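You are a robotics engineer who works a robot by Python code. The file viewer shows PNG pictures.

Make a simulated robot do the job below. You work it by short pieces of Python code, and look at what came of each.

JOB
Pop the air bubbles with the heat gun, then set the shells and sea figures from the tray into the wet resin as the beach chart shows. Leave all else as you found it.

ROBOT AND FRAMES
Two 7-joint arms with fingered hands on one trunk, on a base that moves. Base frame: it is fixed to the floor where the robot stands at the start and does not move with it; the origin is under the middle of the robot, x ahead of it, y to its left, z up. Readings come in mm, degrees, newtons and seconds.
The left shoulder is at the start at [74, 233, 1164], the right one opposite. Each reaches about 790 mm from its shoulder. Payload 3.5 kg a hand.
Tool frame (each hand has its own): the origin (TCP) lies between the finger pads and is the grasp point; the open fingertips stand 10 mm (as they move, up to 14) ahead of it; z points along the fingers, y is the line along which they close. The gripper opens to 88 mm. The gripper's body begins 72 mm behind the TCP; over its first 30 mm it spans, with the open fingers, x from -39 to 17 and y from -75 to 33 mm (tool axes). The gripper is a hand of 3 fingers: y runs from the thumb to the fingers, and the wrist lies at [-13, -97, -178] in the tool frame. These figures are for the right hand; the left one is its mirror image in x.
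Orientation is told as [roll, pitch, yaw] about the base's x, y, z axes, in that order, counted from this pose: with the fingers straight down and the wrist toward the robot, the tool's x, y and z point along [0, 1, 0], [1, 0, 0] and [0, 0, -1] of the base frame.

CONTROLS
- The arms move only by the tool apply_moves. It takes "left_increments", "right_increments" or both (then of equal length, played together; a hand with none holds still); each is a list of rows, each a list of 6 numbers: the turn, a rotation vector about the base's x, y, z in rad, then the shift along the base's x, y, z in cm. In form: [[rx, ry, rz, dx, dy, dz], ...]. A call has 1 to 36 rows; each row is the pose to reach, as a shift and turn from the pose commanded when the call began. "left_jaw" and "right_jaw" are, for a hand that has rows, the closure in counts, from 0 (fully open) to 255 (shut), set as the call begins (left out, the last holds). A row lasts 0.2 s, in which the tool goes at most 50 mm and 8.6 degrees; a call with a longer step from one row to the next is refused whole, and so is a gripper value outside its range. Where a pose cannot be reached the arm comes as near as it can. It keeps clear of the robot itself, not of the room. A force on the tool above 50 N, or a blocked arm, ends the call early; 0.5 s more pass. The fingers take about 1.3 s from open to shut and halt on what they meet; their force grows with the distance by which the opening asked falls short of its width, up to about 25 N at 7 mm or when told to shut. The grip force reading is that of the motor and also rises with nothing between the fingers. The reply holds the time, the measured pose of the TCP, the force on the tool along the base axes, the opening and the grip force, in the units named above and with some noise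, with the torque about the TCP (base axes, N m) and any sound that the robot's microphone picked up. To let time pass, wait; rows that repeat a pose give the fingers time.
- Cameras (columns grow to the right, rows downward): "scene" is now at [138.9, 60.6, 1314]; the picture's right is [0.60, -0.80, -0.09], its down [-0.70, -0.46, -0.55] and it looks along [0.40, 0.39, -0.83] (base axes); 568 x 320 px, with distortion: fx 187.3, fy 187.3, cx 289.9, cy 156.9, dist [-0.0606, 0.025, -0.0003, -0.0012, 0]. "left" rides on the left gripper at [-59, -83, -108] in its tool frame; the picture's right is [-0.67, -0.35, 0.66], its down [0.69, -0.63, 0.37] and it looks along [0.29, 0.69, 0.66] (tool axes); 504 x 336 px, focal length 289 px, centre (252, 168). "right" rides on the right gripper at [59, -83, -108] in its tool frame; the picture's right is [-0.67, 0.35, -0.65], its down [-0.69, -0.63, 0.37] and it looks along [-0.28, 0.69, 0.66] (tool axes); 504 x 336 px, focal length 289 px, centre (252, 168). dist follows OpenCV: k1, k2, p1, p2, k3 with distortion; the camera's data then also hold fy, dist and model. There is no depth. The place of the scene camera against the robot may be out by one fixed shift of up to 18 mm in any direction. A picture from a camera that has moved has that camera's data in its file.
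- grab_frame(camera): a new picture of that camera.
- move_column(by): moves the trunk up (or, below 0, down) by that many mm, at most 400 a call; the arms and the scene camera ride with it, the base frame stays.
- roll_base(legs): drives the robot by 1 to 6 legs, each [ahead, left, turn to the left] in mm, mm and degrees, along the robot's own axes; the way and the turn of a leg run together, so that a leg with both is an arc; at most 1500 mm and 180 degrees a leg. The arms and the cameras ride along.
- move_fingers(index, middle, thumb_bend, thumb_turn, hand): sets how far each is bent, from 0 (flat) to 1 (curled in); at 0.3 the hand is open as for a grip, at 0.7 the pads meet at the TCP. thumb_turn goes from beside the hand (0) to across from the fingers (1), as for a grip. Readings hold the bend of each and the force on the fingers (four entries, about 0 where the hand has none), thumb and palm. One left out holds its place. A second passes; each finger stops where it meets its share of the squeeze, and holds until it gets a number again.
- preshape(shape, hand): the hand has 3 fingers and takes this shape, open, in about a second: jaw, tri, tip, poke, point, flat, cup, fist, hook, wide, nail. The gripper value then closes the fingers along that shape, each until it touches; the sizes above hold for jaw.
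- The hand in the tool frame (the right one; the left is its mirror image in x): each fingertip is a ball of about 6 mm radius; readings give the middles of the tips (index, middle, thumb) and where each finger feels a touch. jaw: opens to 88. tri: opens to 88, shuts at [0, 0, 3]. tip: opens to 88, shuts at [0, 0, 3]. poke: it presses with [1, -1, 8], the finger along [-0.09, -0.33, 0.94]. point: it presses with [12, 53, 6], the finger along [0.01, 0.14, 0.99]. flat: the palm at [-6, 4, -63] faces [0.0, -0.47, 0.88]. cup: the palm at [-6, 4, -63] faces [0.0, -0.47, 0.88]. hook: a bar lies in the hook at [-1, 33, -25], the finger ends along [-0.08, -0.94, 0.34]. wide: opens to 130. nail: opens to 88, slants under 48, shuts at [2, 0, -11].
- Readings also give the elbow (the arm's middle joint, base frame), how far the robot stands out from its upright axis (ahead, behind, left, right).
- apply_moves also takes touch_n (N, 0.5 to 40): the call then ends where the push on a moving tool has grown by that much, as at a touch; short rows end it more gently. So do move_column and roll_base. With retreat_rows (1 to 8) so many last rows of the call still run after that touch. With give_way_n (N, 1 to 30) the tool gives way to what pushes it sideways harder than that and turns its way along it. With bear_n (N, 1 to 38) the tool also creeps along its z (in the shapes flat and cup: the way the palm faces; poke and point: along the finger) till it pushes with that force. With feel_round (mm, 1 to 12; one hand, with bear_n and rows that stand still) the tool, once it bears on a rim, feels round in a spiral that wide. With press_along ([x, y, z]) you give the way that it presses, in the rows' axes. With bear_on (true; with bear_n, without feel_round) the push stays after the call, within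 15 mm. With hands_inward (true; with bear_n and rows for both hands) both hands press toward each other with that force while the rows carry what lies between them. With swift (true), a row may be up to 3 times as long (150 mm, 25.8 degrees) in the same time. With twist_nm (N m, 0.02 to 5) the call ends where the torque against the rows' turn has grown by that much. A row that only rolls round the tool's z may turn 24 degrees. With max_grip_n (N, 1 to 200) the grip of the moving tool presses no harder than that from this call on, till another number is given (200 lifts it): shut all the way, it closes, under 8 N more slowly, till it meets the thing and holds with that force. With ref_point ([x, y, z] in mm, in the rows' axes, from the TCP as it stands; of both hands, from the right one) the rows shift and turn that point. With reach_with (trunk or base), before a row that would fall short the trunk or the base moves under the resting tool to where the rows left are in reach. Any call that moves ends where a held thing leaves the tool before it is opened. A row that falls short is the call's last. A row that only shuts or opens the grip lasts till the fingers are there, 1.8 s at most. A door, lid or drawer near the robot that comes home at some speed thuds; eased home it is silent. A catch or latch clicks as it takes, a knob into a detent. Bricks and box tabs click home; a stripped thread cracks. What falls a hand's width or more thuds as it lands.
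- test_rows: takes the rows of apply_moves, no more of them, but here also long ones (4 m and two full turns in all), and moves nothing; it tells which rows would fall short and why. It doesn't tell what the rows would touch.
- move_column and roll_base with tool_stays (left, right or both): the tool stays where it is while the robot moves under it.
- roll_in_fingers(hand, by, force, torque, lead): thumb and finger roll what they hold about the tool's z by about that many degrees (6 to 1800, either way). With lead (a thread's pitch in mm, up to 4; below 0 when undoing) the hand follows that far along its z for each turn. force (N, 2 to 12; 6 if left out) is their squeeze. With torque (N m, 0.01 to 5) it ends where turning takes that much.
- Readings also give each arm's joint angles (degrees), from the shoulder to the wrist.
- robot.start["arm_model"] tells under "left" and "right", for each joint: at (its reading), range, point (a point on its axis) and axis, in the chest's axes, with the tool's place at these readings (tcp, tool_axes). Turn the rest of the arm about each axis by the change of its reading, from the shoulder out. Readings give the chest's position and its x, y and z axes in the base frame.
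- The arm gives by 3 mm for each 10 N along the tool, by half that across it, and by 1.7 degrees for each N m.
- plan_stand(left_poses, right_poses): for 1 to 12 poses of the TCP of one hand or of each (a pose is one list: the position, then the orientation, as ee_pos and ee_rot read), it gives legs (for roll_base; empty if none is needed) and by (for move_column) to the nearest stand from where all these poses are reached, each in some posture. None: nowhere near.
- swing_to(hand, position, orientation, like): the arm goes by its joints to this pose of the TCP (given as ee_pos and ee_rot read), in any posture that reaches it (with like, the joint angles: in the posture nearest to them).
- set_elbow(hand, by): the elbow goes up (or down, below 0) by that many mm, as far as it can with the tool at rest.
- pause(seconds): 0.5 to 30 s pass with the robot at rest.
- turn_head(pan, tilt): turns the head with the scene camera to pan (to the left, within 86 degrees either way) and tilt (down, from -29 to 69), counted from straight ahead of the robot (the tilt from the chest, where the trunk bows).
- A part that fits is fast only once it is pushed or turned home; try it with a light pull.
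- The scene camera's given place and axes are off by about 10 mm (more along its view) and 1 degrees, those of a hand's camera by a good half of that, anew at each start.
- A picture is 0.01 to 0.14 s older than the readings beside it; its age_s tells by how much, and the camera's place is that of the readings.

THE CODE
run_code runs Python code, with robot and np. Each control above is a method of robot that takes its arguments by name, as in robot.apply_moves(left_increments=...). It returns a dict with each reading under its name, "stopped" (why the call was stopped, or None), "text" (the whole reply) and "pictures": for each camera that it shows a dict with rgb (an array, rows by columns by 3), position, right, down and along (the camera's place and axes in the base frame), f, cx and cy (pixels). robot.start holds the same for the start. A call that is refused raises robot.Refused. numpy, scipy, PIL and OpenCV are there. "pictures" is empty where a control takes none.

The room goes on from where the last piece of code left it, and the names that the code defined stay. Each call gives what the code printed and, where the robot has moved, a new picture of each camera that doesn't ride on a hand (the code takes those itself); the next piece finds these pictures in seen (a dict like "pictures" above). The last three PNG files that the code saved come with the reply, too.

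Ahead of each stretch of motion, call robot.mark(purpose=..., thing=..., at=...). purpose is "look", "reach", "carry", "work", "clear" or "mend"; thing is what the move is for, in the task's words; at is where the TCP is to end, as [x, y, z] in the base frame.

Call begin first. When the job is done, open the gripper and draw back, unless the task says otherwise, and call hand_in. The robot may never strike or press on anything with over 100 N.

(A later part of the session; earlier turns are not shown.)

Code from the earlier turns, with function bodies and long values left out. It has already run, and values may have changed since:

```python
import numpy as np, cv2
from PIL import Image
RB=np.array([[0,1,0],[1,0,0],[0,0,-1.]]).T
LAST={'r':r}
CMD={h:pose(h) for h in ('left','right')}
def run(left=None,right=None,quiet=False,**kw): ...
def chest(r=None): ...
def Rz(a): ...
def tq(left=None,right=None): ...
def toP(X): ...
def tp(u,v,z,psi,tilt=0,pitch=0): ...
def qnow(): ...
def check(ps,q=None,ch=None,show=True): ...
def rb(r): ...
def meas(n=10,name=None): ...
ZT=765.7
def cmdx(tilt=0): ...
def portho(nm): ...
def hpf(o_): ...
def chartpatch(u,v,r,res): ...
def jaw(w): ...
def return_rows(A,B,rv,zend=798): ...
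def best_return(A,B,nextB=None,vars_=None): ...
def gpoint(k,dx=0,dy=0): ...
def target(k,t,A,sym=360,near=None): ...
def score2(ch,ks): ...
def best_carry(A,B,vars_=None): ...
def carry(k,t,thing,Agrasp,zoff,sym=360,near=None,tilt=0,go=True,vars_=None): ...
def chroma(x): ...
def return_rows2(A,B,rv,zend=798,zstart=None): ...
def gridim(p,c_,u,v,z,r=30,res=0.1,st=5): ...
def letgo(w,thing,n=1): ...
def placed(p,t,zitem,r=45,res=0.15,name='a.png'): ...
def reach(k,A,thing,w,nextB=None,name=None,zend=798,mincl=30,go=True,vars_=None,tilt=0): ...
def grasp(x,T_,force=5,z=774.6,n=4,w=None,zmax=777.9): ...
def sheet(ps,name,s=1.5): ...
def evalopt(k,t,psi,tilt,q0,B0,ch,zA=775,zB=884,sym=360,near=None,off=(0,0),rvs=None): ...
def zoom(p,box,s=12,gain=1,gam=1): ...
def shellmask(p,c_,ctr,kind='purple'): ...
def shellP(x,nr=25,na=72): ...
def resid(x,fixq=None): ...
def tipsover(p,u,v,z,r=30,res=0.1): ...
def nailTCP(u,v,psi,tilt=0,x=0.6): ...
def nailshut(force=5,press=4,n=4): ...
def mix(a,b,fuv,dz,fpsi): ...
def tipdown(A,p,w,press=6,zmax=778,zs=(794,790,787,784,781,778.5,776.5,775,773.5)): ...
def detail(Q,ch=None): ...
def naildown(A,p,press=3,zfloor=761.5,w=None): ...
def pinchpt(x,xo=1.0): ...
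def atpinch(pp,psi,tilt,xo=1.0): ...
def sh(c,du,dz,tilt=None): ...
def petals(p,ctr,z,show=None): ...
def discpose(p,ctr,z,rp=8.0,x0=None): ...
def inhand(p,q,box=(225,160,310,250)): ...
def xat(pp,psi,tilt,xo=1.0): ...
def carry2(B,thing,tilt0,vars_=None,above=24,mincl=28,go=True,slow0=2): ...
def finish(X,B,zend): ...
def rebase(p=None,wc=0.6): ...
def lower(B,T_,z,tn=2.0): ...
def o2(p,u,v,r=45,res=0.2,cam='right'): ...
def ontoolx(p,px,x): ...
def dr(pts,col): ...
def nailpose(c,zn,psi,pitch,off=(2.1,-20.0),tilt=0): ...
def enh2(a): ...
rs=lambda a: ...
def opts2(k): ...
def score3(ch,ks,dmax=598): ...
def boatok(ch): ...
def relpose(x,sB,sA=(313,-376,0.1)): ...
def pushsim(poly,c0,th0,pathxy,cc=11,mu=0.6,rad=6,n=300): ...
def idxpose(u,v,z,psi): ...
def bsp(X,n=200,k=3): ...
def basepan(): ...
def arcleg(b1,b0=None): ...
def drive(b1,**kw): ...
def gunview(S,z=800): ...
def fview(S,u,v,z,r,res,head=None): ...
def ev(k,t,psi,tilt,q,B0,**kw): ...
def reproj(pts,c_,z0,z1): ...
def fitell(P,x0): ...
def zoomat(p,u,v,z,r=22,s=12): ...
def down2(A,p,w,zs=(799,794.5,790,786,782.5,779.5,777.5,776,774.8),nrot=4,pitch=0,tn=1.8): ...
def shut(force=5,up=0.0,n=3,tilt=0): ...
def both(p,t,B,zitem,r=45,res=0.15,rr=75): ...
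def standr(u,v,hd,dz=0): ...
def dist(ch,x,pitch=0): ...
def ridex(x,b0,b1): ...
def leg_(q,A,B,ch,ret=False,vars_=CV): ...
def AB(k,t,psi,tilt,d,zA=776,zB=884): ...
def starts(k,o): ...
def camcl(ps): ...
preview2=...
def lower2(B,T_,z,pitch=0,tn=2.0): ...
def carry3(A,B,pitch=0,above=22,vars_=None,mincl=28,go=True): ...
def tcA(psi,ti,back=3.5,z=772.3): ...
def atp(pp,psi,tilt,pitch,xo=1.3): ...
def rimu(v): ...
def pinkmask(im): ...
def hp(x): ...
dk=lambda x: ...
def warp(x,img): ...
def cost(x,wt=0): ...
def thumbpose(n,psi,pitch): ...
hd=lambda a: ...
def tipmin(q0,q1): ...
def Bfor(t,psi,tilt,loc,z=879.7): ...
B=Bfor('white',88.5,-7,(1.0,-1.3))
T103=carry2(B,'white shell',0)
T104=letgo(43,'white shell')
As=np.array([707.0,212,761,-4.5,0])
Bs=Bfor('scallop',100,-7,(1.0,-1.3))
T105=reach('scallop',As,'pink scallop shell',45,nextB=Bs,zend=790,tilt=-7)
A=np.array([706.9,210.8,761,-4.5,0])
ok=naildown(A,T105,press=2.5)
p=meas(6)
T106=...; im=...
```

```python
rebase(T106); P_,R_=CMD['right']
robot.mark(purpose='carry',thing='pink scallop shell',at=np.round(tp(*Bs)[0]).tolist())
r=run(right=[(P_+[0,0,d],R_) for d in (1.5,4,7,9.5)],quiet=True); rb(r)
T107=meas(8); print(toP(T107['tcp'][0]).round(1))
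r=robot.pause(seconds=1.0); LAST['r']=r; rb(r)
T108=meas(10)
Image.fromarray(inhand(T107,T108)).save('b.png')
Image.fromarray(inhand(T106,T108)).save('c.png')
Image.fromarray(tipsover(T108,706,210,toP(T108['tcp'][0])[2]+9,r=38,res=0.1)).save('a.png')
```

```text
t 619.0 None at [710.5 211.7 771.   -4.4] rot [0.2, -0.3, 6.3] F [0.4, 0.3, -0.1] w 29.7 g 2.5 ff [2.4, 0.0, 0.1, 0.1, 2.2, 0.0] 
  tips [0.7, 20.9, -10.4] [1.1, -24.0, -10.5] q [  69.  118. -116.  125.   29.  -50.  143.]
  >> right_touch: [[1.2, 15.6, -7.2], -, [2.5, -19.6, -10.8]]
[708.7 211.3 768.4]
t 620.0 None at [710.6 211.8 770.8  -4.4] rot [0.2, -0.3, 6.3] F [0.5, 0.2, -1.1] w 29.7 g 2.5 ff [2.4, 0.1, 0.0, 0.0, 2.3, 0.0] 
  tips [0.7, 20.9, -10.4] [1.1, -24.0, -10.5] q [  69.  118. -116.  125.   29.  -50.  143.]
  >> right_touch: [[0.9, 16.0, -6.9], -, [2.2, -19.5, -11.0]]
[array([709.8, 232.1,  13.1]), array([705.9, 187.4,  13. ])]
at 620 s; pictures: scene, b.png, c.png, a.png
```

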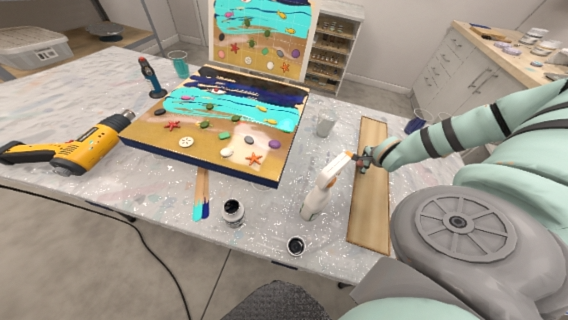

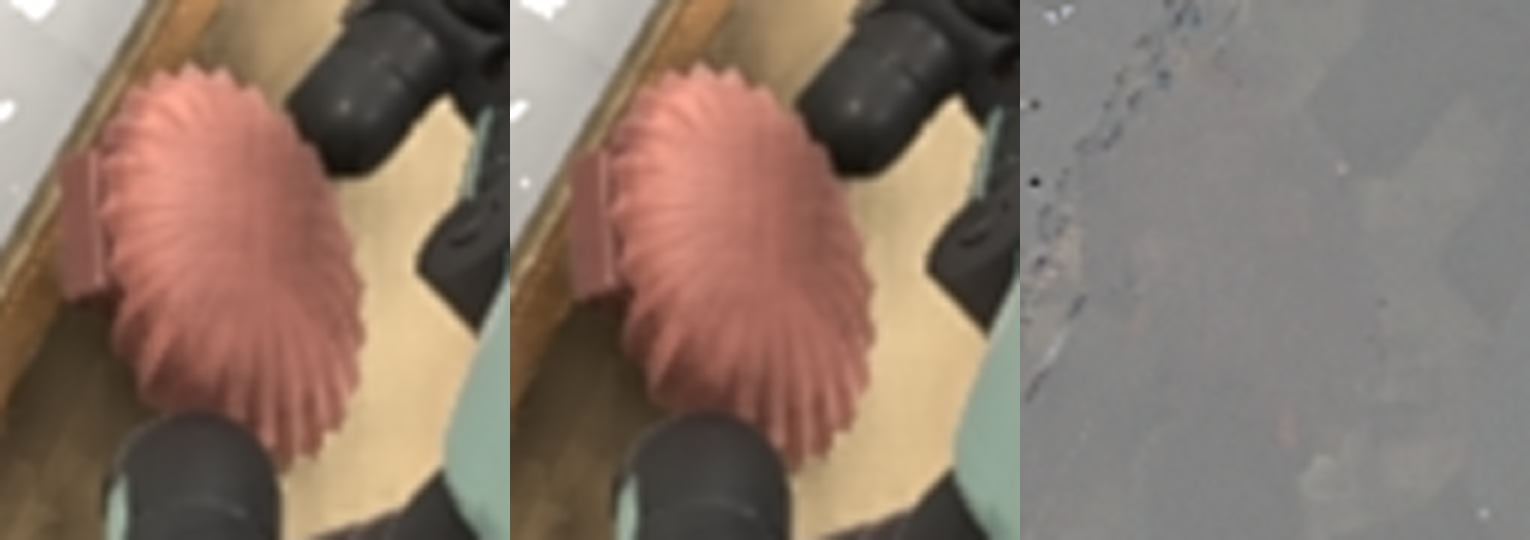

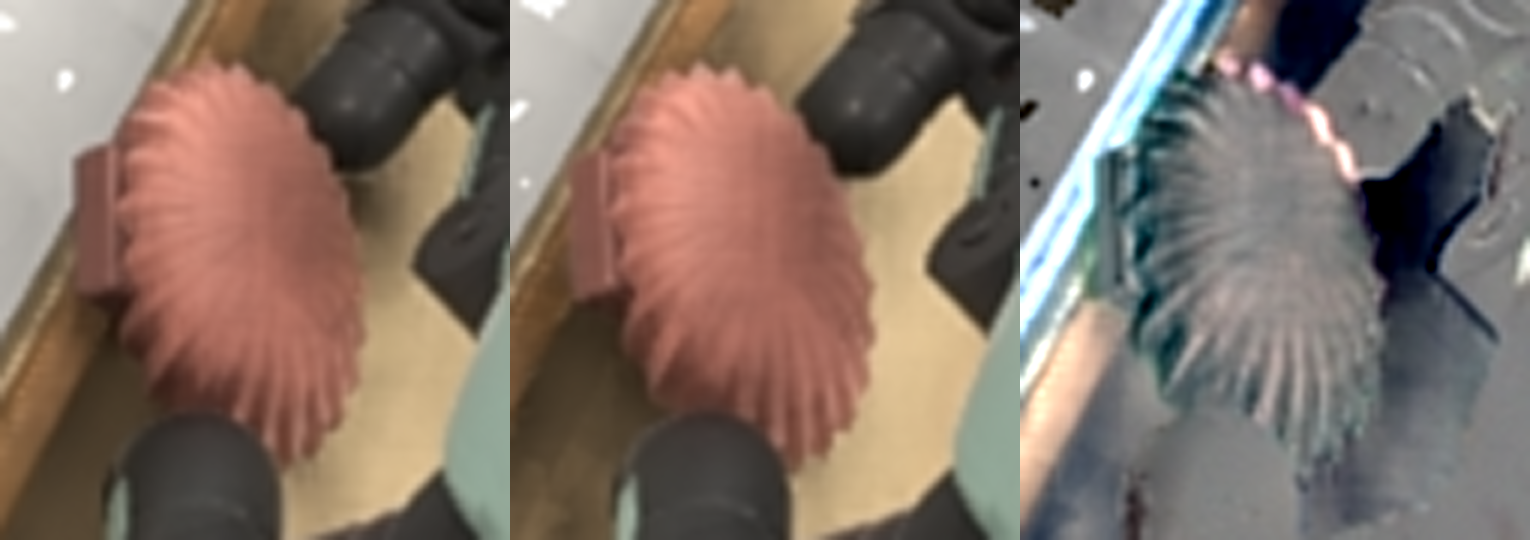

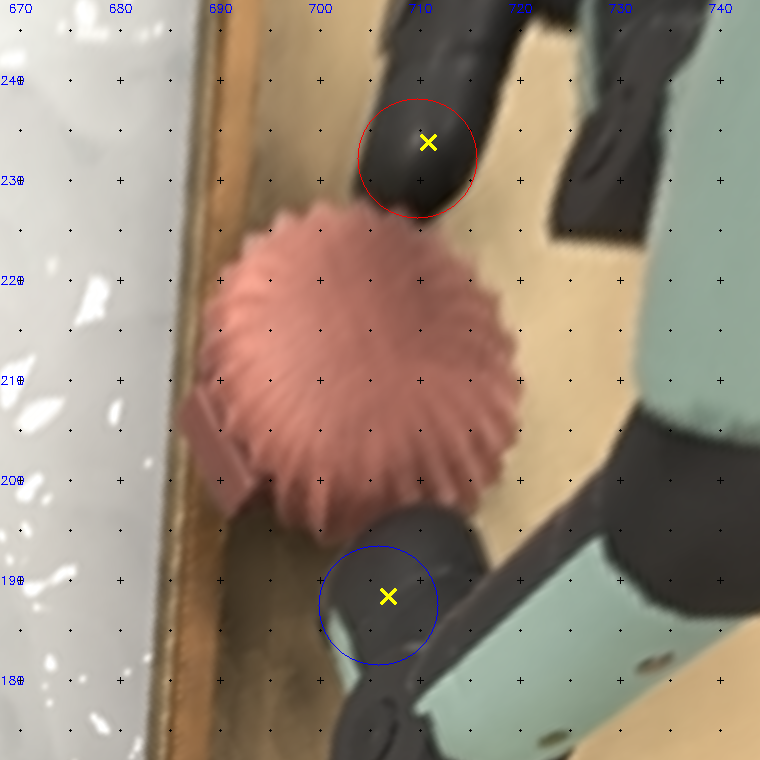

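```python
L=[]
for k,q in list(globals().items()):
    if isinstance(q,dict) and 'f32' in q and 'tcp' in q and 'r' in q and k not in('p','q'):
        try:
            tl=[l for l in q['r']['text'].split('\n') if l.startswith('right_touch')]
            P_,R_=q['tcp']; M=Rz(-10.7)@R_@RB.T
            if q['r']['t']>190: L.append((q['r']['t'],k,toP(P_).round().tolist(),round(np.degrees(np.arctan2(M[1,0],M[0,0]))),q['r']['right_width'],q['r']['right_grasp_force'],tl[0][12:] if tl else ''))
        except Exception as e: pass
L.sort(key=lambda x:x[0]); last=None
for x in L:
    if x[0]!=last and (x[6] or x[4]<25): print(*x)
    last=x[0]
```

```text
190.4 P2 [383.0, 49.0, 908.0] 10 18.4 4.9  [[0.3, 10.8, 2.8], -, [0.2, -11.2, 2.1]]
192.7 P3 [382.0, 42.0, 882.0] 10 18.4 5.1  [[-0.1, 11.3, 2.4], -, [0.1, -11.0, 2.2]]
202.5 T12 [722.0, 117.0, 776.0] 85 17.3 2.2  [[-0.7, 9.7, 3.8], -, [-1.1, -11.4, 3.5]]
206.8 P5 [195.0, 106.0, 906.0] 91 14.6 2.7  [[-0.8, 10.3, 5.0], -, [-1.7, -9.9, 4.5]]
208.6 P6 [196.0, 105.0, 881.0] 91 14.8 3.7  [[-0.8, 9.2, 5.2], -, [-0.4, -10.4, 2.7]]
209.3 P7 [195.0, 105.0, 881.0] 91 14.8 3.3  [[-0.7, 10.0, 5.5], -, [-1.0, -9.9, 3.8]]
217.8 T14 [708.0, -18.0, 776.0] 86 24.8 0.1  [[2.8, 20.8, 9.6], -, -]
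219.0 T15 [708.0, -18.0, 776.0] 86 9.6 4.7  [[0.7, 8.7, 7.7], -, [0.4, -8.7, 3.1]]
224.1 P10 [378.0, 196.0, 905.0] 0 9.4 5.1  [[0.1, 6.0, 4.5], -, [-0.3, -9.3, 3.5]]
225.6 P11 [375.0, 199.0, 885.0] -1 9.3 5.3  [[-0.1, 7.4, 5.1], -, [0.4, -8.9, 6.1]]
235.4 T17 [724.0, 36.0, 775.0] 41 12.1 5.3  [[1.5, 10.1, 5.3], -, [-0.1, -9.0, 4.6]]
240.1 P13 [325.0, 246.0, 907.0] -21 13.1 5.4  [[0.1, 8.5, 4.0], -, [1.1, -6.7, 2.9]]
241.5 P14 [327.0, 246.0, 883.0] -21 13.5 5.0  [[0.6, 9.2, 4.4], -, [0.0, -6.7, 2.8]]
253.4 T20 [766.0, 118.0, 761.0] -98 41.1 0.1  [[3.3, 24.1, -4.5], -, -]
255.8 T21 [766.0, 118.0, 761.0] -98 29.3 5.3  [[-0.2, 16.4, -7.3], -, [-1.7, -18.2, -4.8]]
257.0 T22 [766.0, 117.0, 773.0] -98 12.7 0.1 
260.5 T23 [765.0, 113.0, 761.0] -98 42.4 0.0  [[3.3, 24.5, -5.6], -, [4.8, -25.2, -4.9]]
262.0 T24 [765.0, 113.0, 761.0] -98 27.6 7.8  [[4.9, 11.8, -4.1], -, [4.4, -23.2, -4.7]]
262.9 T25 [764.0, 114.0, 761.0] -98 26.5 14.9  [[4.3, 14.7, -4.1], -, [3.8, -19.7, -4.7]]
264.3 T26 [765.0, 114.0, 774.0] -98 25.7 8.9  [[3.4, 15.4, -3.8], -, [3.9, -20.3, -4.0]]
265.5 P16 [761.0, 124.0, 853.0] -88 7.0 0.0 
271.1 T29 [791.0, 207.0, 762.0] -27 43.1 0.1  [[2.9, 26.5, -4.4], -, [-2.7, -24.6, -4.1]]
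272.4 T30 [792.0, 206.0, 761.0] -27 30.9 5.0  [[1.5, 15.5, -8.3], -, [0.1, -19.9, -4.4]]
273.9 T31 [791.0, 196.0, 766.0] -12 17.2 0.0  [[5.4, 9.1, -3.6], -, [6.4, -12.5, -5.3]]
281.5 T34 [770.0, 194.0, 775.0] -36 40.6 0.0  [[3.2, 29.1, 10.5], -, [3.0, -29.9, 9.7]]
283.0 T35 [770.0, 194.0, 776.0] -36 24.7 4.4  [[0.4, 20.0, 8.7], -, [-0.1, -16.9, 6.4]]
284.3 T36 [769.0, 193.0, 780.0] -36 19.1 3.9  [[0.6, 14.6, 8.5], -, [0.0, -12.5, 6.7]]
292.4 T38 [724.0, 190.0, 760.0] 15 31.5 5.2  [[1.3, 18.3, -8.0], -, [1.0, -18.7, -10.3]]
294.6 P17 [617.0, 166.0, 965.0] 15 18.5 4.7 
302.2 T42 [624.0, 308.0, 756.0] -12 32.1 3.0  [[0.7, 18.0, -9.0], -, [0.3, -19.7, -9.7]]
304.0 T43 [671.0, 213.0, 756.0] -5 32.1 3.0  [[2.8, 17.9, -8.6], -, [1.6, -18.9, -9.5]]
305.7 T44 [682.0, 213.0, 763.0] -5 32.3 3.3  [[1.3, 17.9, -9.7], -, [-0.1, -20.2, -7.0]]
308.1 T45 [683.0, 212.0, 756.0] -5 44.5 0.2  [-, [-8.4, 6.3, -19.4], -]
309.5 T46 [682.0, 211.0, 758.0] -5 33.8 2.5  [[1.1, 17.3, -11.2], -, [0.2, -18.6, -11.7]]
310.5 T47 [683.0, 211.0, 767.0] -4 32.9 2.8  [[0.9, 17.1, -10.0], -, [0.6, -18.8, -10.7]]
313.5 T48 [683.0, 211.0, 767.0] -4 32.9 2.3  [[1.0, 16.2, -9.7], -, [0.7, -19.3, -11.1]]
318.4 P18 [185.0, 34.0, 891.0] 4 32.9 2.3  [[1.2, 17.6, -9.9], -, [1.1, -19.3, -11.0]]
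330.8 T50 [770.0, 191.0, 762.0] 14 33.1 2.9  [[2.1, 18.7, -8.3], -, [-3.2, -20.0, -4.7]]
332.8 T51 [725.0, 180.0, 765.0] 52 32.6 2.6  [[1.3, 16.8, -10.3], -, [-2.0, -22.5, -5.2]]
334.3 T52 [703.0, 182.0, 765.0] 52 32.5 3.2  [[1.5, 17.1, -10.6], -, [-1.9, -18.9, -5.1]]
344.6 T54 [703.0, 182.0, 761.0] -4 31.1 2.6  [[2.7, 17.4, -6.4], -, [0.6, -17.6, -10.6]]
345.6 T55 [701.0, 181.0, 770.0] -4 30.6 2.4  [[0.3, 15.8, -9.3], -, [1.3, -17.4, -10.7]]
347.6 T56 [701.0, 181.0, 769.0] -4 30.6 3.0  [[1.0, 15.8, -9.1], -, [0.3, -18.3, -11.0]]
351.2 P20 [417.0, 111.0, 892.0] 16 29.9 2.6  [[0.9, 16.6, -8.4], -, [1.0, -18.1, -10.5]]
368.4 T59 [265.0, 93.0, 907.0] 44 18.2 4.8  [[-0.2, 11.1, 2.9], -, [0.3, -10.9, 1.8]]
396.5 H4 [768.0, 56.0, 776.0] -64 28.4 0.1  [-, -, [-4.8, -23.9, 9.8]]
401.2 H5 [581.0, 255.0, 1019.0] -41 13.4 4.6  [[-0.3, 9.8, 3.2], -, [-0.5, -9.2, 3.3]]
406.3 H6 [255.0, 229.0, 975.0] 5 13.3 5.3  [[-0.3, 10.1, 2.7], -, [-0.1, -8.6, 2.6]]
407.8 H7 [145.0, 274.0, 910.0] 5 13.3 4.9  [[-0.6, 10.5, 3.1], -, [0.1, -9.2, 3.7]]
429.6 T64 [39.0, 112.0, 910.0] 59 12.6 2.4  [[0.0, 10.0, 4.5], -, [1.1, -12.1, 4.0]]
448.1 T67 [116.0, 83.0, 905.0] 40 18.1 4.9  [[0.6, 11.1, 3.5], -, [0.2, -10.6, 2.1]]
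466.3 T70 [74.0, 207.0, 907.0] 16 12.6 4.8  [[0.0, 8.4, 4.3], -, [0.8, -7.9, 3.3]]
469.1 T71 [75.0, 208.0, 883.0] 16 24.5 0.0 
480.6 H3 [731.0, 265.0, 785.0] -78 13.7 3.6  [[-1.0, 9.1, 4.7], -, [-1.0, -11.6, 4.0]]
484.8 T73 [389.0, 183.0, 967.0] 42 0.0 0.7 
499.1 T75 [263.0, 163.0, 885.0] 72 12.8 3.4  [[1.7, 8.8, -5.6], -, [0.0, -12.5, -10.4]]
520.4 T79 [344.0, 98.0, 890.0] 149 18.3 3.4  [[1.3, 10.8, -10.7], -, [0.7, -11.6, -9.6]]
534.7 T82 [756.0, 336.0, 760.0] 80 16.6 2.7  [[3.7, 8.9, -6.1], -, [3.1, -12.1, -8.2]]
538.4 G [756.0, 342.0, 761.0] 80 18.9 2.8  [[0.4, 10.3, -8.3], -, [0.8, -13.3, -9.5]]
539.4 H1 [754.0, 342.0, 768.0] 80 18.4 3.9  [[0.8, 10.8, -8.0], -, [1.3, -11.1, -10.2]]
540.9 H2 [754.0, 342.0, 768.0] 80 18.4 3.7  [[1.6, 11.0, -8.6], -, [0.9, -10.9, -10.6]]
546.4 T83 [171.0, 188.0, 887.0] 116 17.4 3.0  [[-0.2, 10.1, -7.8], -, [0.2, -10.6, -10.1]]
558.8 T86 [800.0, 464.0, 761.0] 20 32.3 2.8  [[2.3, 18.7, -6.6], -, [-0.4, -20.2, -4.6]]
562.6 T87 [736.0, 272.0, 765.0] 120 31.4 2.8  [[-1.2, 17.8, -8.7], -, [-2.4, -19.1, -5.2]]
564.1 T88 [710.0, 273.0, 765.0] 120 31.4 3.3  [[0.1, 16.8, -9.0], -, [-1.0, -19.2, -5.9]]
572.7 T90 [783.0, 252.0, 760.0] 130 32.3 2.8  [[3.1, 18.0, -6.9], -, [-2.1, -19.7, -5.0]]
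576.2 T91 [726.0, 180.0, 764.0] 52 21.1 2.9 
582.7 T94 [737.0, 195.0, 760.0] 71 31.4 3.1  [[3.3, 17.0, -7.2], -, [-1.0, -18.9, -5.5]]
584.9 T95 [732.0, 203.0, 764.0] 56 31.1 3.1  [[2.1, 15.2, -8.8], -, [-1.9, -21.2, -5.2]]
587.1 T96 [706.0, 213.0, 764.0] 56 31.1 3.1  [[1.6, 16.4, -9.2], -, [-0.6, -18.7, -6.1]]
598.0 T100 [711.0, 276.0, 760.0] -4 31.3 2.4  [[2.7, 16.9, -8.0], -, [1.1, -17.0, -10.3]]
599.4 T101 [710.0, 274.0, 769.0] -4 30.8 2.7  [[0.4, 16.1, -9.4], -, [1.5, -17.9, -9.7]]
600.4 T102 [710.0, 274.0, 769.0] -4 30.8 2.5  [[0.0, 16.2, -9.4], -, [1.2, -18.1, -9.9]]
605.0 T103 [302.0, 39.0, 891.0] 88 30.4 2.4  [[1.7, 15.7, -9.6], -, [1.5, -18.3, -9.8]]
617.7 T106 [709.0, 210.0, 761.0] -5 30.6 2.7  [[3.1, 16.4, -6.2], -, [1.8, -18.7, -10.0]]
619.0 T107 [709.0, 211.0, 768.0] -4 29.7 2.5  [[1.2, 15.6, -7.2], -, [2.5, -19.6, -10.8]]
620.0 T108 [709.0, 211.0, 768.0] -4 29.7 2.5  [[0.9, 16.0, -6.9], -, [2.2, -19.5, -11.0]]
at 620 s; pictures: none, as the robot has not moved
```

```python
rebase(T108); c0=cmdx(); print(c0, toP(T108['tcp'][0]))
def at_shell(c,z,psi,tilt,loc):
    P_,R_=tp(c[0],c[1],z,psi,tilt); return (P_-R_@np.array([loc[0],loc[1],-8.0]),R_)
cS=(705.9,211.0); loc=(3.5,-0.6)
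ps=[at_shell(cS,z+8,a,t,loc) for z,a,t in ((769.3,-7,0.5),(768.8,-11.5,1.5),(768,-16,2.7),(766.8,-18.7,3.6),(765.4,-19.5,4),(764,-19.5,4),(763,-19.5,4))]
print([toP(x[0]).round(1) for x in ps]); Q=check(ps); print(tq(right=ps))
robot.mark(purpose='mend',thing='pink scallop shell',at=np.round(ps[-1][0]).tolist())
r=run(right=ps,touch_n=2.0,quiet=True); rb(r)
T109=meas(8); print(toP(T109['tcp'][0]).round(1))
Image.fromarray(tipsover(T109,705,211,ZT+2.5,r=38,res=0.1)).save('a.png'); Image.fromarray(inhand(T108,T109)).save('b.png')
```

```text
[709.5338343  211.47738151 769.28795178  -4.4          0.        ] [708.84290992 211.29389055 768.27991963]
[array([709.4, 211.2, 769.3]), array([709.2, 210.9, 768.7]), array([709.1, 210.7, 767.8]), array([708.9, 210.6, 766.6]), array([708.9, 210.6, 765.2]), array([708.9, 210.6, 763.8]), array([708.9, 210.6, 762.8])]
n 7 err 0.0 cl {'bottle': 54} mar 14 q7 dq 4 end [  70.  114. -117.  125.   38.  -59.  158.]
every row is in reach
t 621.8 None at [709.2 211.3 763.8 -20. ] rot [3.6, 0.2, -9.3] F [-0.1, -0.4, -0.5] w 29.5 g 1.7 ff [2.3, 0.0, 0.0, 0.0, 2.1, 0.1] 
  tips [0.7, 20.9, -10.4] [1.1, -24.0, -10.5] q [  69.  115. -116.  125.   39.  -59.  158.]
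  >> right_touch: [[1.6, 16.0, -7.5], -, [1.6, -19.3, -11.1]]
[707.7 210.8 762.7]
[array([714.8, 230.6,   7.3]), array([699.1, 188.5,   7.7])]
at 622 s; pictures: scene, a.png, b.png
```

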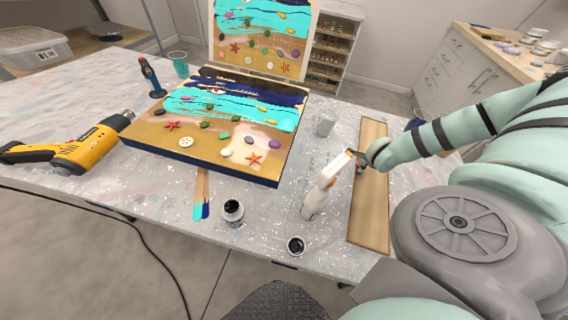

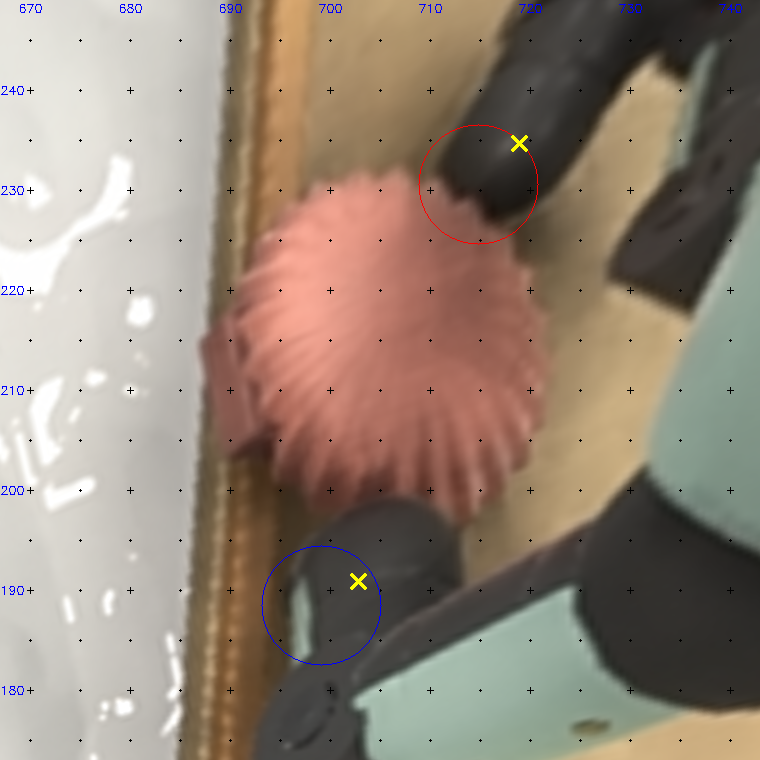

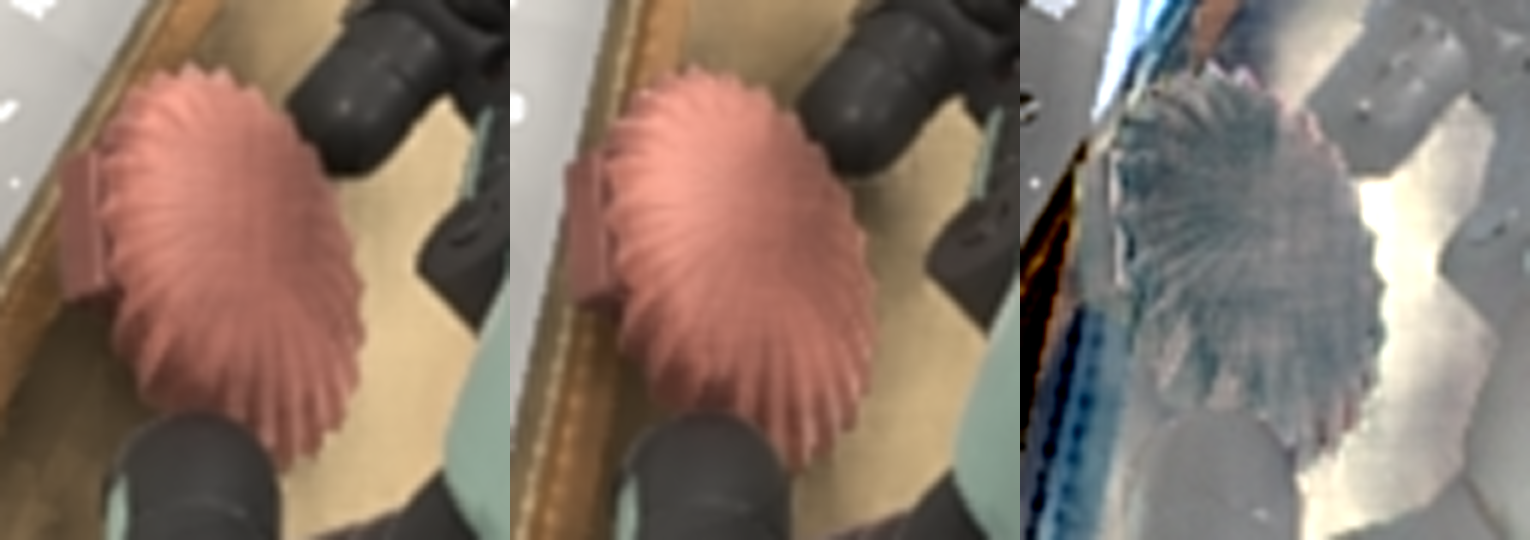

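```python
r=run(right=[CMD['right']],right_jaw=jaw(41),quiet=True); rb(r)
T110=meas(14); print(toP(T110['tcp'][0]).round(1))
Image.fromarray(tipsover(T110,705,211,ZT+2.5,r=38,res=0.09)).save('a.png'); Image.fromarray(inhand(T109,T110)).save('b.png')
```

```text
t 623.8 None at [709.  211.3 763.1 -20. ] rot [3.6, 0.2, -9.3] F [0.3, -1.0, -0.2] w 40.7 g 0.0 ff [0.0, 0.0, 0.0, 0.0, 0.1, 0.0] 
  tips [0.4, 27.4, -10.1] [0.4, -27.7, -11.1] q [  69.  115. -116.  125.   39.  -59.  158.]
[708.2 211.4 763.1]
[array([717.7, 237.1,   7.4]), array([699. , 185.3,   8.6])]
at 624 s; pictures: scene, a.png, b.png
```

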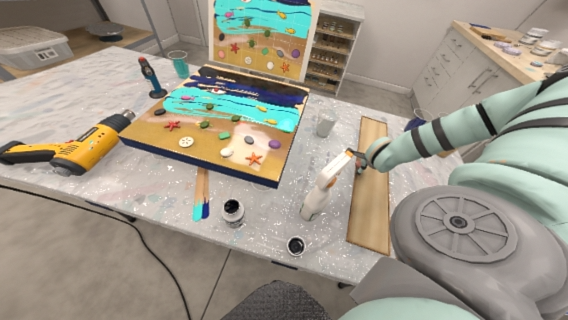

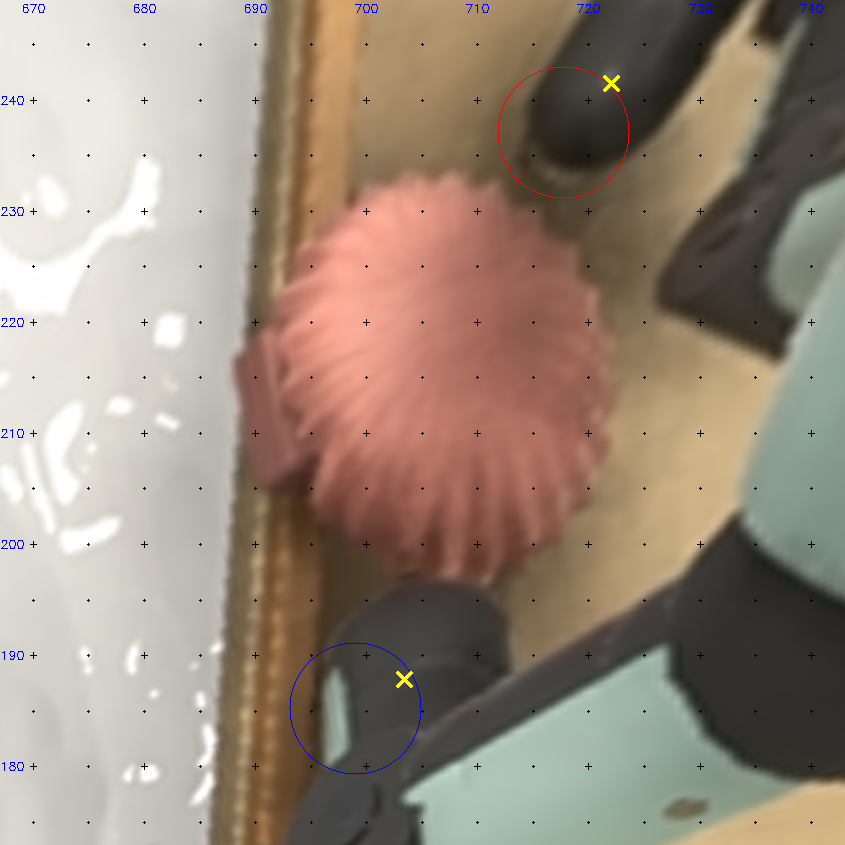

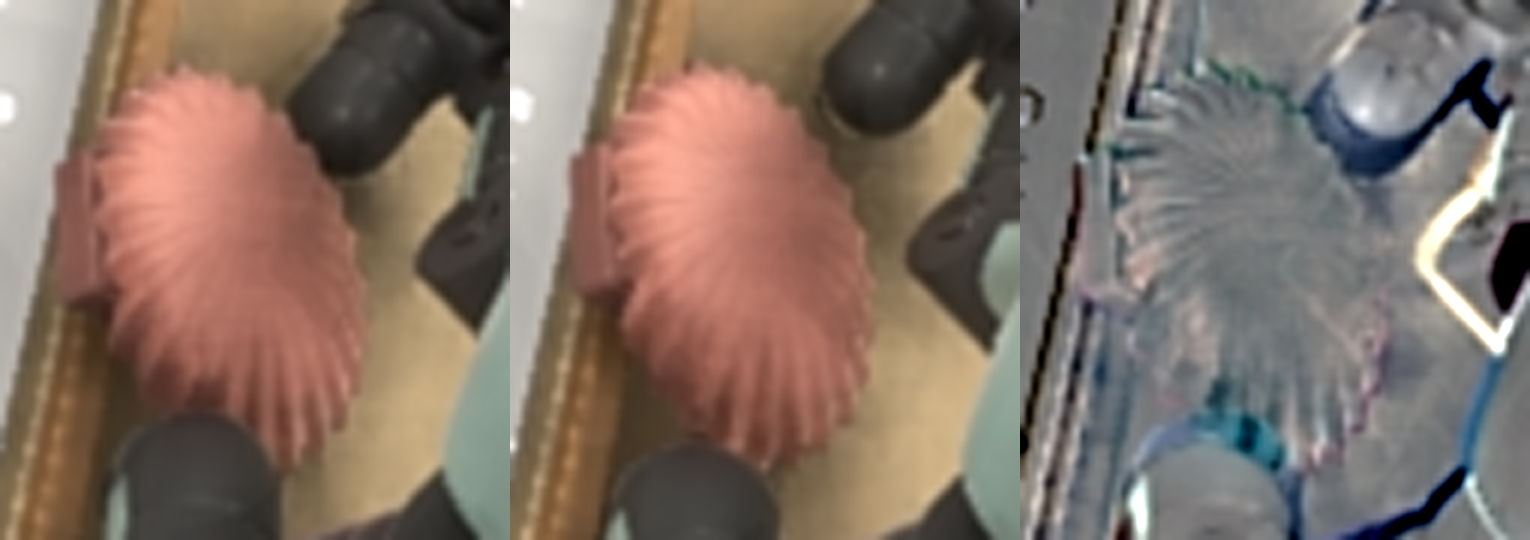

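```python
rebase(T110,0.8); c0=cmdx(); print(c0)
E=np.array([706.1,214.9,763.2,1.0,0.0]); S_=np.r_[c0[:4],3.6]
ps=[]
for f in (0.12,0.37,0.65,0.88,1.0):
    x=S_+(E-S_)*f; x[2]+=1.2*np.sin(np.pi*f); ps.append(tp(*x))
Q=check(ps); print(tq(right=ps))
robot.mark(purpose='reach',thing='pink scallop shell',at=np.round(tp(E[0],E[1],761,1)[0]).tolist())
r=run(right=ps,quiet=True); rb(r)
T111=meas(14); print(toP(T111['tcp'][0]).round(1))
im=tipsover(T111,705,213,ZT+2.5,r=38,res=0.09); Image.fromarray(im).save('a.png')
```

```text
[708.3136929  211.36285111 763.082977   -19.5          0.        ]
n 5 err 0.0 cl {'bottle': 56} mar 16 q7 dq 5 end [  67.  116. -116.  123.   24.  -46.  142.]
every row is in reach
t 625.2 None at [7.061e+02 2.145e+02 7.622e+02 6.000e-01] rot [-0.2, 0.2, 11.3] F [0.4, 0.3, -0.5] w 40.7 g 0.1 ff [0.0, 0.0, 0.1, 0.0, 0.0, 0.0] 
  tips [0.4, 27.4, -10.1] [0.4, -27.7, -11.1] q [  66.  117. -115.  123.   24.  -46.  142.]
[705.2 213.3 761. ]
[array([704.5, 240.7,   5.3]), array([705. , 185.6,   6.5])]
at 625 s; pictures: scene, a.png
```

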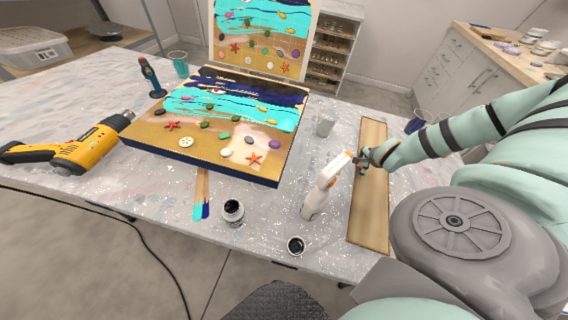

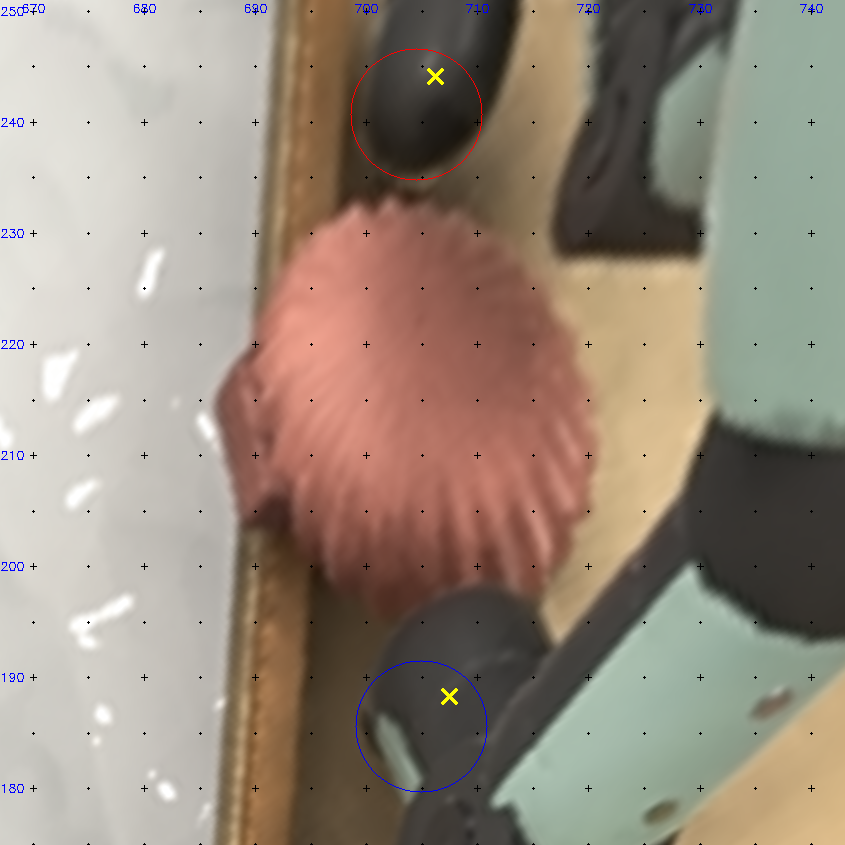

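```python
r=run(right=[CMD['right']]*3,bear_n=2.5,press_along=[0,0,-1],quiet=True); rb(r)
T112=nailshut(2.5,2.5,n=5)
im=tipsover(T112,705,213,ZT+2.5,r=38,res=0.1); Image.fromarray(im).save('a.png')
```

```text
t 625.9 None at [7.060e+02 2.145e+02 7.617e+02 6.000e-01] rot [-0.2, 0.1, 11.3] F [1.2, -0.7, 1.8] w 41.3 g 0.1 ff [2.0, 0.1, 0.0, 0.0, 0.0, 0.0] 
  tips [0.4, 27.4, -10.1] [0.4, -27.7, -11.1] q [  66.  116. -115.  123.   24.  -47.  142.]
  >> right_touch: [[3.6, 24.9, -4.2], -, -]
t 627.5 None at [7.049e+02 2.139e+02 7.617e+02 6.000e-01] rot [-0.2, 0.0, 11.3] F [1.4, 0.4, 3.1] w 31.3 g 2.0 ff [4.9, 0.0, 0.0, 0.0, 2.3, 0.0] 
  tips [1.4, 20.7, -11.0] [0.6, -22.9, -11.6] q [  66.  116. -115.  123.   24.  -47.  142.]
  >> right_touch: [[3.6, 17.6, -6.6], -, [2.1, -18.0, -10.9]]
['right_mean force: [0.65, -0.14, 1.9]', 'right_bend: [0.67, 0.96, 0.45, 1.0]']
[704.9 213.2 760.6]
[array([703.3, 233.9,   5.8]), array([704.4, 190.4,   6.5])]
at 628 s; pictures: scene, a.png
```

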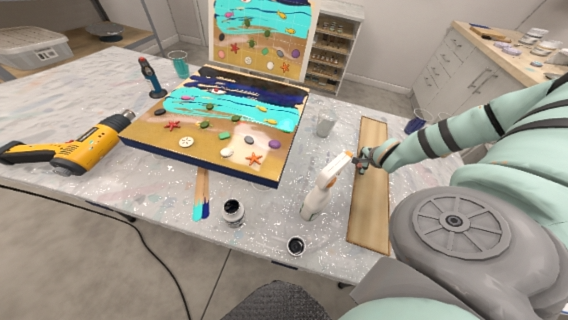

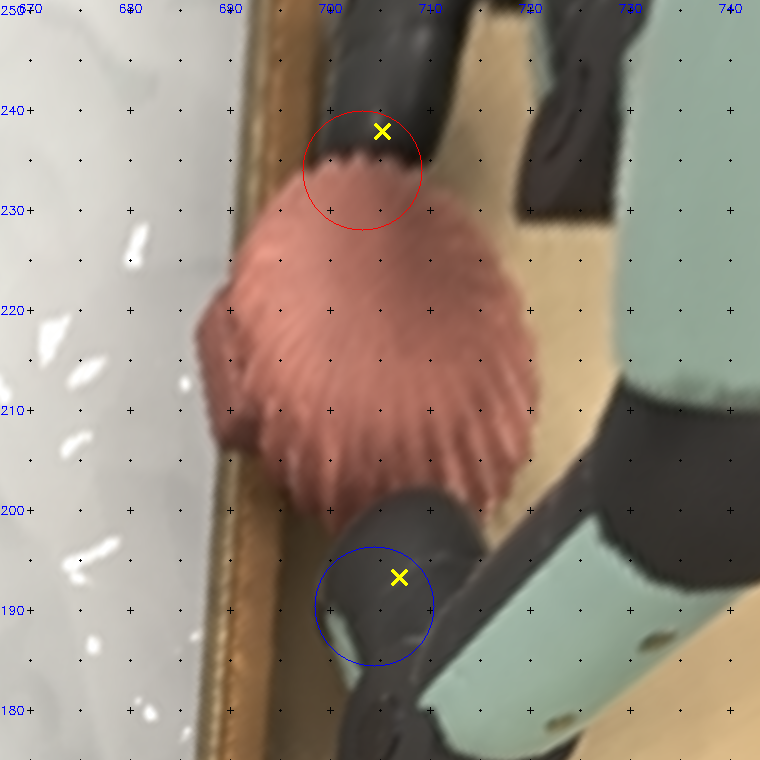

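```python
rebase(T112); P_,R_=CMD['right']
robot.mark(purpose='carry',thing='pink scallop shell',at=np.round(tp(*Bs)[0]).tolist())
r=run(right=[(P_+[0,0,d],R_) for d in (1.5,4,7,9.5)],quiet=True); rb(r)
T113=meas(12); print(toP(T113['tcp'][0]).round(1))
Image.fromarray(inhand(T112,T113)).save('c.png')
Image.fromarray(tipsover(T113,705,213,toP(T113['tcp'][0])[2]+7,r=38,res=0.1)).save('a.png')
```

```text
t 628.6 None at [7.065e+02 2.153e+02 7.701e+02 6.000e-01] rot [-0.2, 0.3, 11.3] F [0.7, 0.4, -0.7] w 31.0 g 2.7 ff [1.8, 0.1, 0.0, 0.1, 2.0, 0.0] 
  tips [1.4, 20.9, -10.5] [0.6, -22.9, -11.6] q [  66.  118. -114.  124.   26.  -46.  140.]
  >> right_touch: [[2.5, 17.6, -9.2], -, [1.6, -18.0, -10.6]]
[705.3 213.3 768.4]
[array([703.7, 234.3,  13.1]), array([704.9, 190.5,  14.4])]
at 629 s; pictures: scene, c.png, a.png
```

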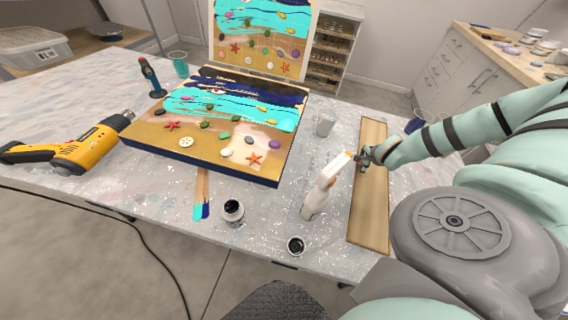

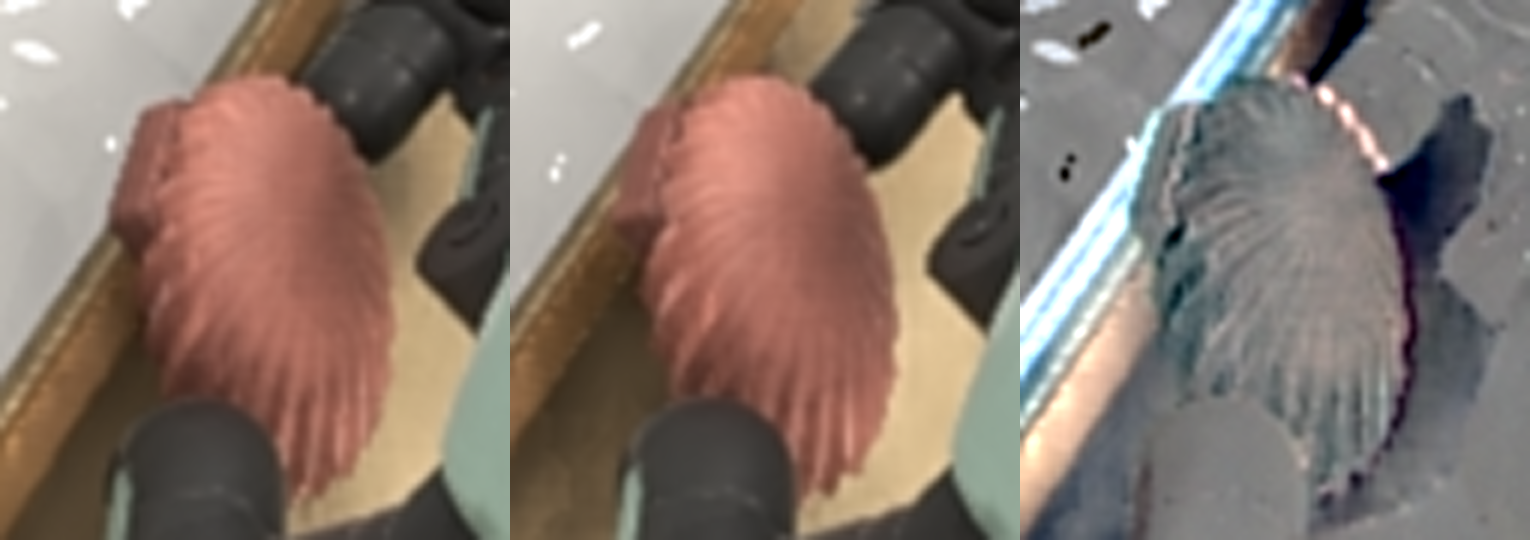

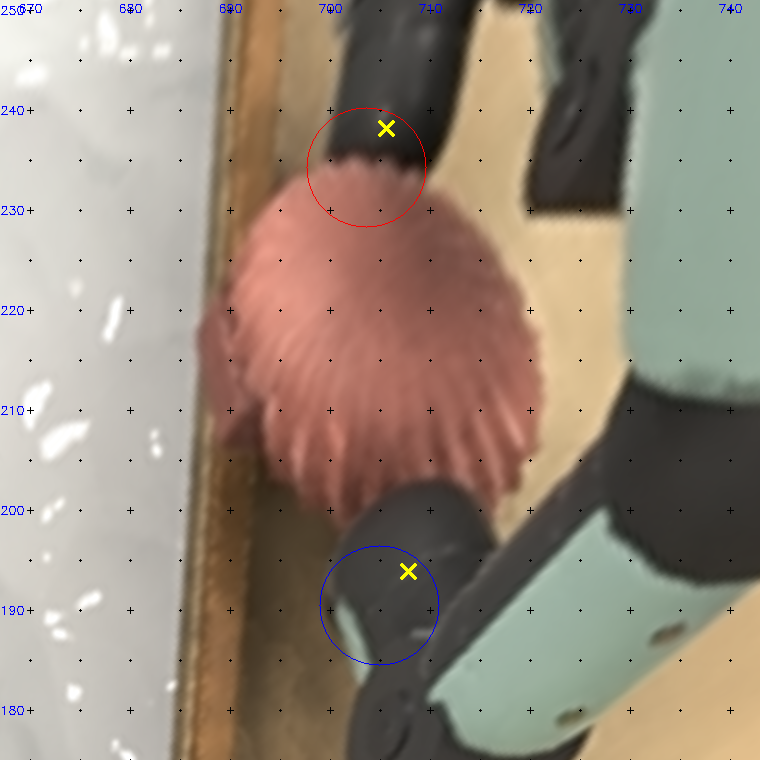

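```python
ch=chest()
for psi in (112,116,120):
    B=Bfor('scallop',psi,-7,(1.2,-0.5)); 
    print(psi,B.round(1),leg_(qnow(),cmdx(0),B,ch))
B=Bfor('scallop',120,-7,(1.2,-0.5))
preview2(T113,'scallop',B,B[2]+8,r=35,res=0.1)
a=np.clip(chartpatch(42.7,35.9,35,0.1),0,255).astype(np.uint8); m=((a[...,2]>a[...,1]*0.72)&(a[...,0]>200)).astype(np.uint8)
n,lab=cv2.connectedComponents(m); m=(lab==lab[350,350]).astype(np.uint8); cnt=max(cv2.findContours(m,cv2.RETR_EXTERNAL,cv2.CHAIN_APPROX_NONE)[0],key=len)[:,0]
c=cnt.mean(0); d=cnt-c; th=np.degrees(np.arctan2(-d[:,1],d[:,0]))%360; rr=np.hypot(*d.T)*0.1
print((c-350)*0.1*[1,-1]); print([(t,round(rr[np.abs((th-t+180)%360-180)<8].mean(),1)) for t in range(0,360,15)])
print(cv2.fitEllipse(cnt))
```

```text
112 [ 41.3  38.1 868.7 112.   -7. ] (10000, (210, 975, 0), 8, 3, array([ 86.80801966,  15.9070835 , -41.97301082,  33.7050395 ,
        90.87360863, -69.50199749, -18.48154979]))
116 [ 41.1  38.  868.7 116.   -7. ] (10000, (210, 975, 0), 8, 2, array([ 88.3329489 ,  14.48542708, -40.65084014,  28.59025959,
        94.38415024, -70.6390361 , -26.08068109]))
120 [ 41.   37.9 868.7 120.   -7. ] (10000, (210, 975, 0), 9, 2, array([ 90.98970572,  12.26820394, -39.40552115,  20.68210821,
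        98.4900101 , -71.79034769, -35.0373416 ]))
[-0.32871486  0.07108434]
[(0, np.float64(17.2)), (15, np.float64(16.7)), (30, np.float64(16.4)), (45, np.float64(16.8)), (60, np.float64(16.7)), (75, np.float64(16.8)), (90, np.float64(17.2)), (105, np.float64(17.7)), (120, np.float64(17.8)), (135, np.float64(17.5)), (150, np.float64(17.5)), (165, np.float64(17.4)), (180, np.float64(17.2)), (195, np.float64(16.8)), (210, np.float64(16.5)), (225, np.float64(16.6)), (240, np.float64(16.6)), (255, np.float64(16.6)), (270, np.float64(17.0)), (285, np.float64(17.7)), (300, np.float64(18.0)), (315, np.float64(17.8)), (330, np.float64(17.5)), (345, np.float64(17.4))]
((347.1082458496094, 349.0762023925781), (330.3021545410156, 356.3460998535156), 138.3972625732422)
at 629 s; pictures: a.png
```

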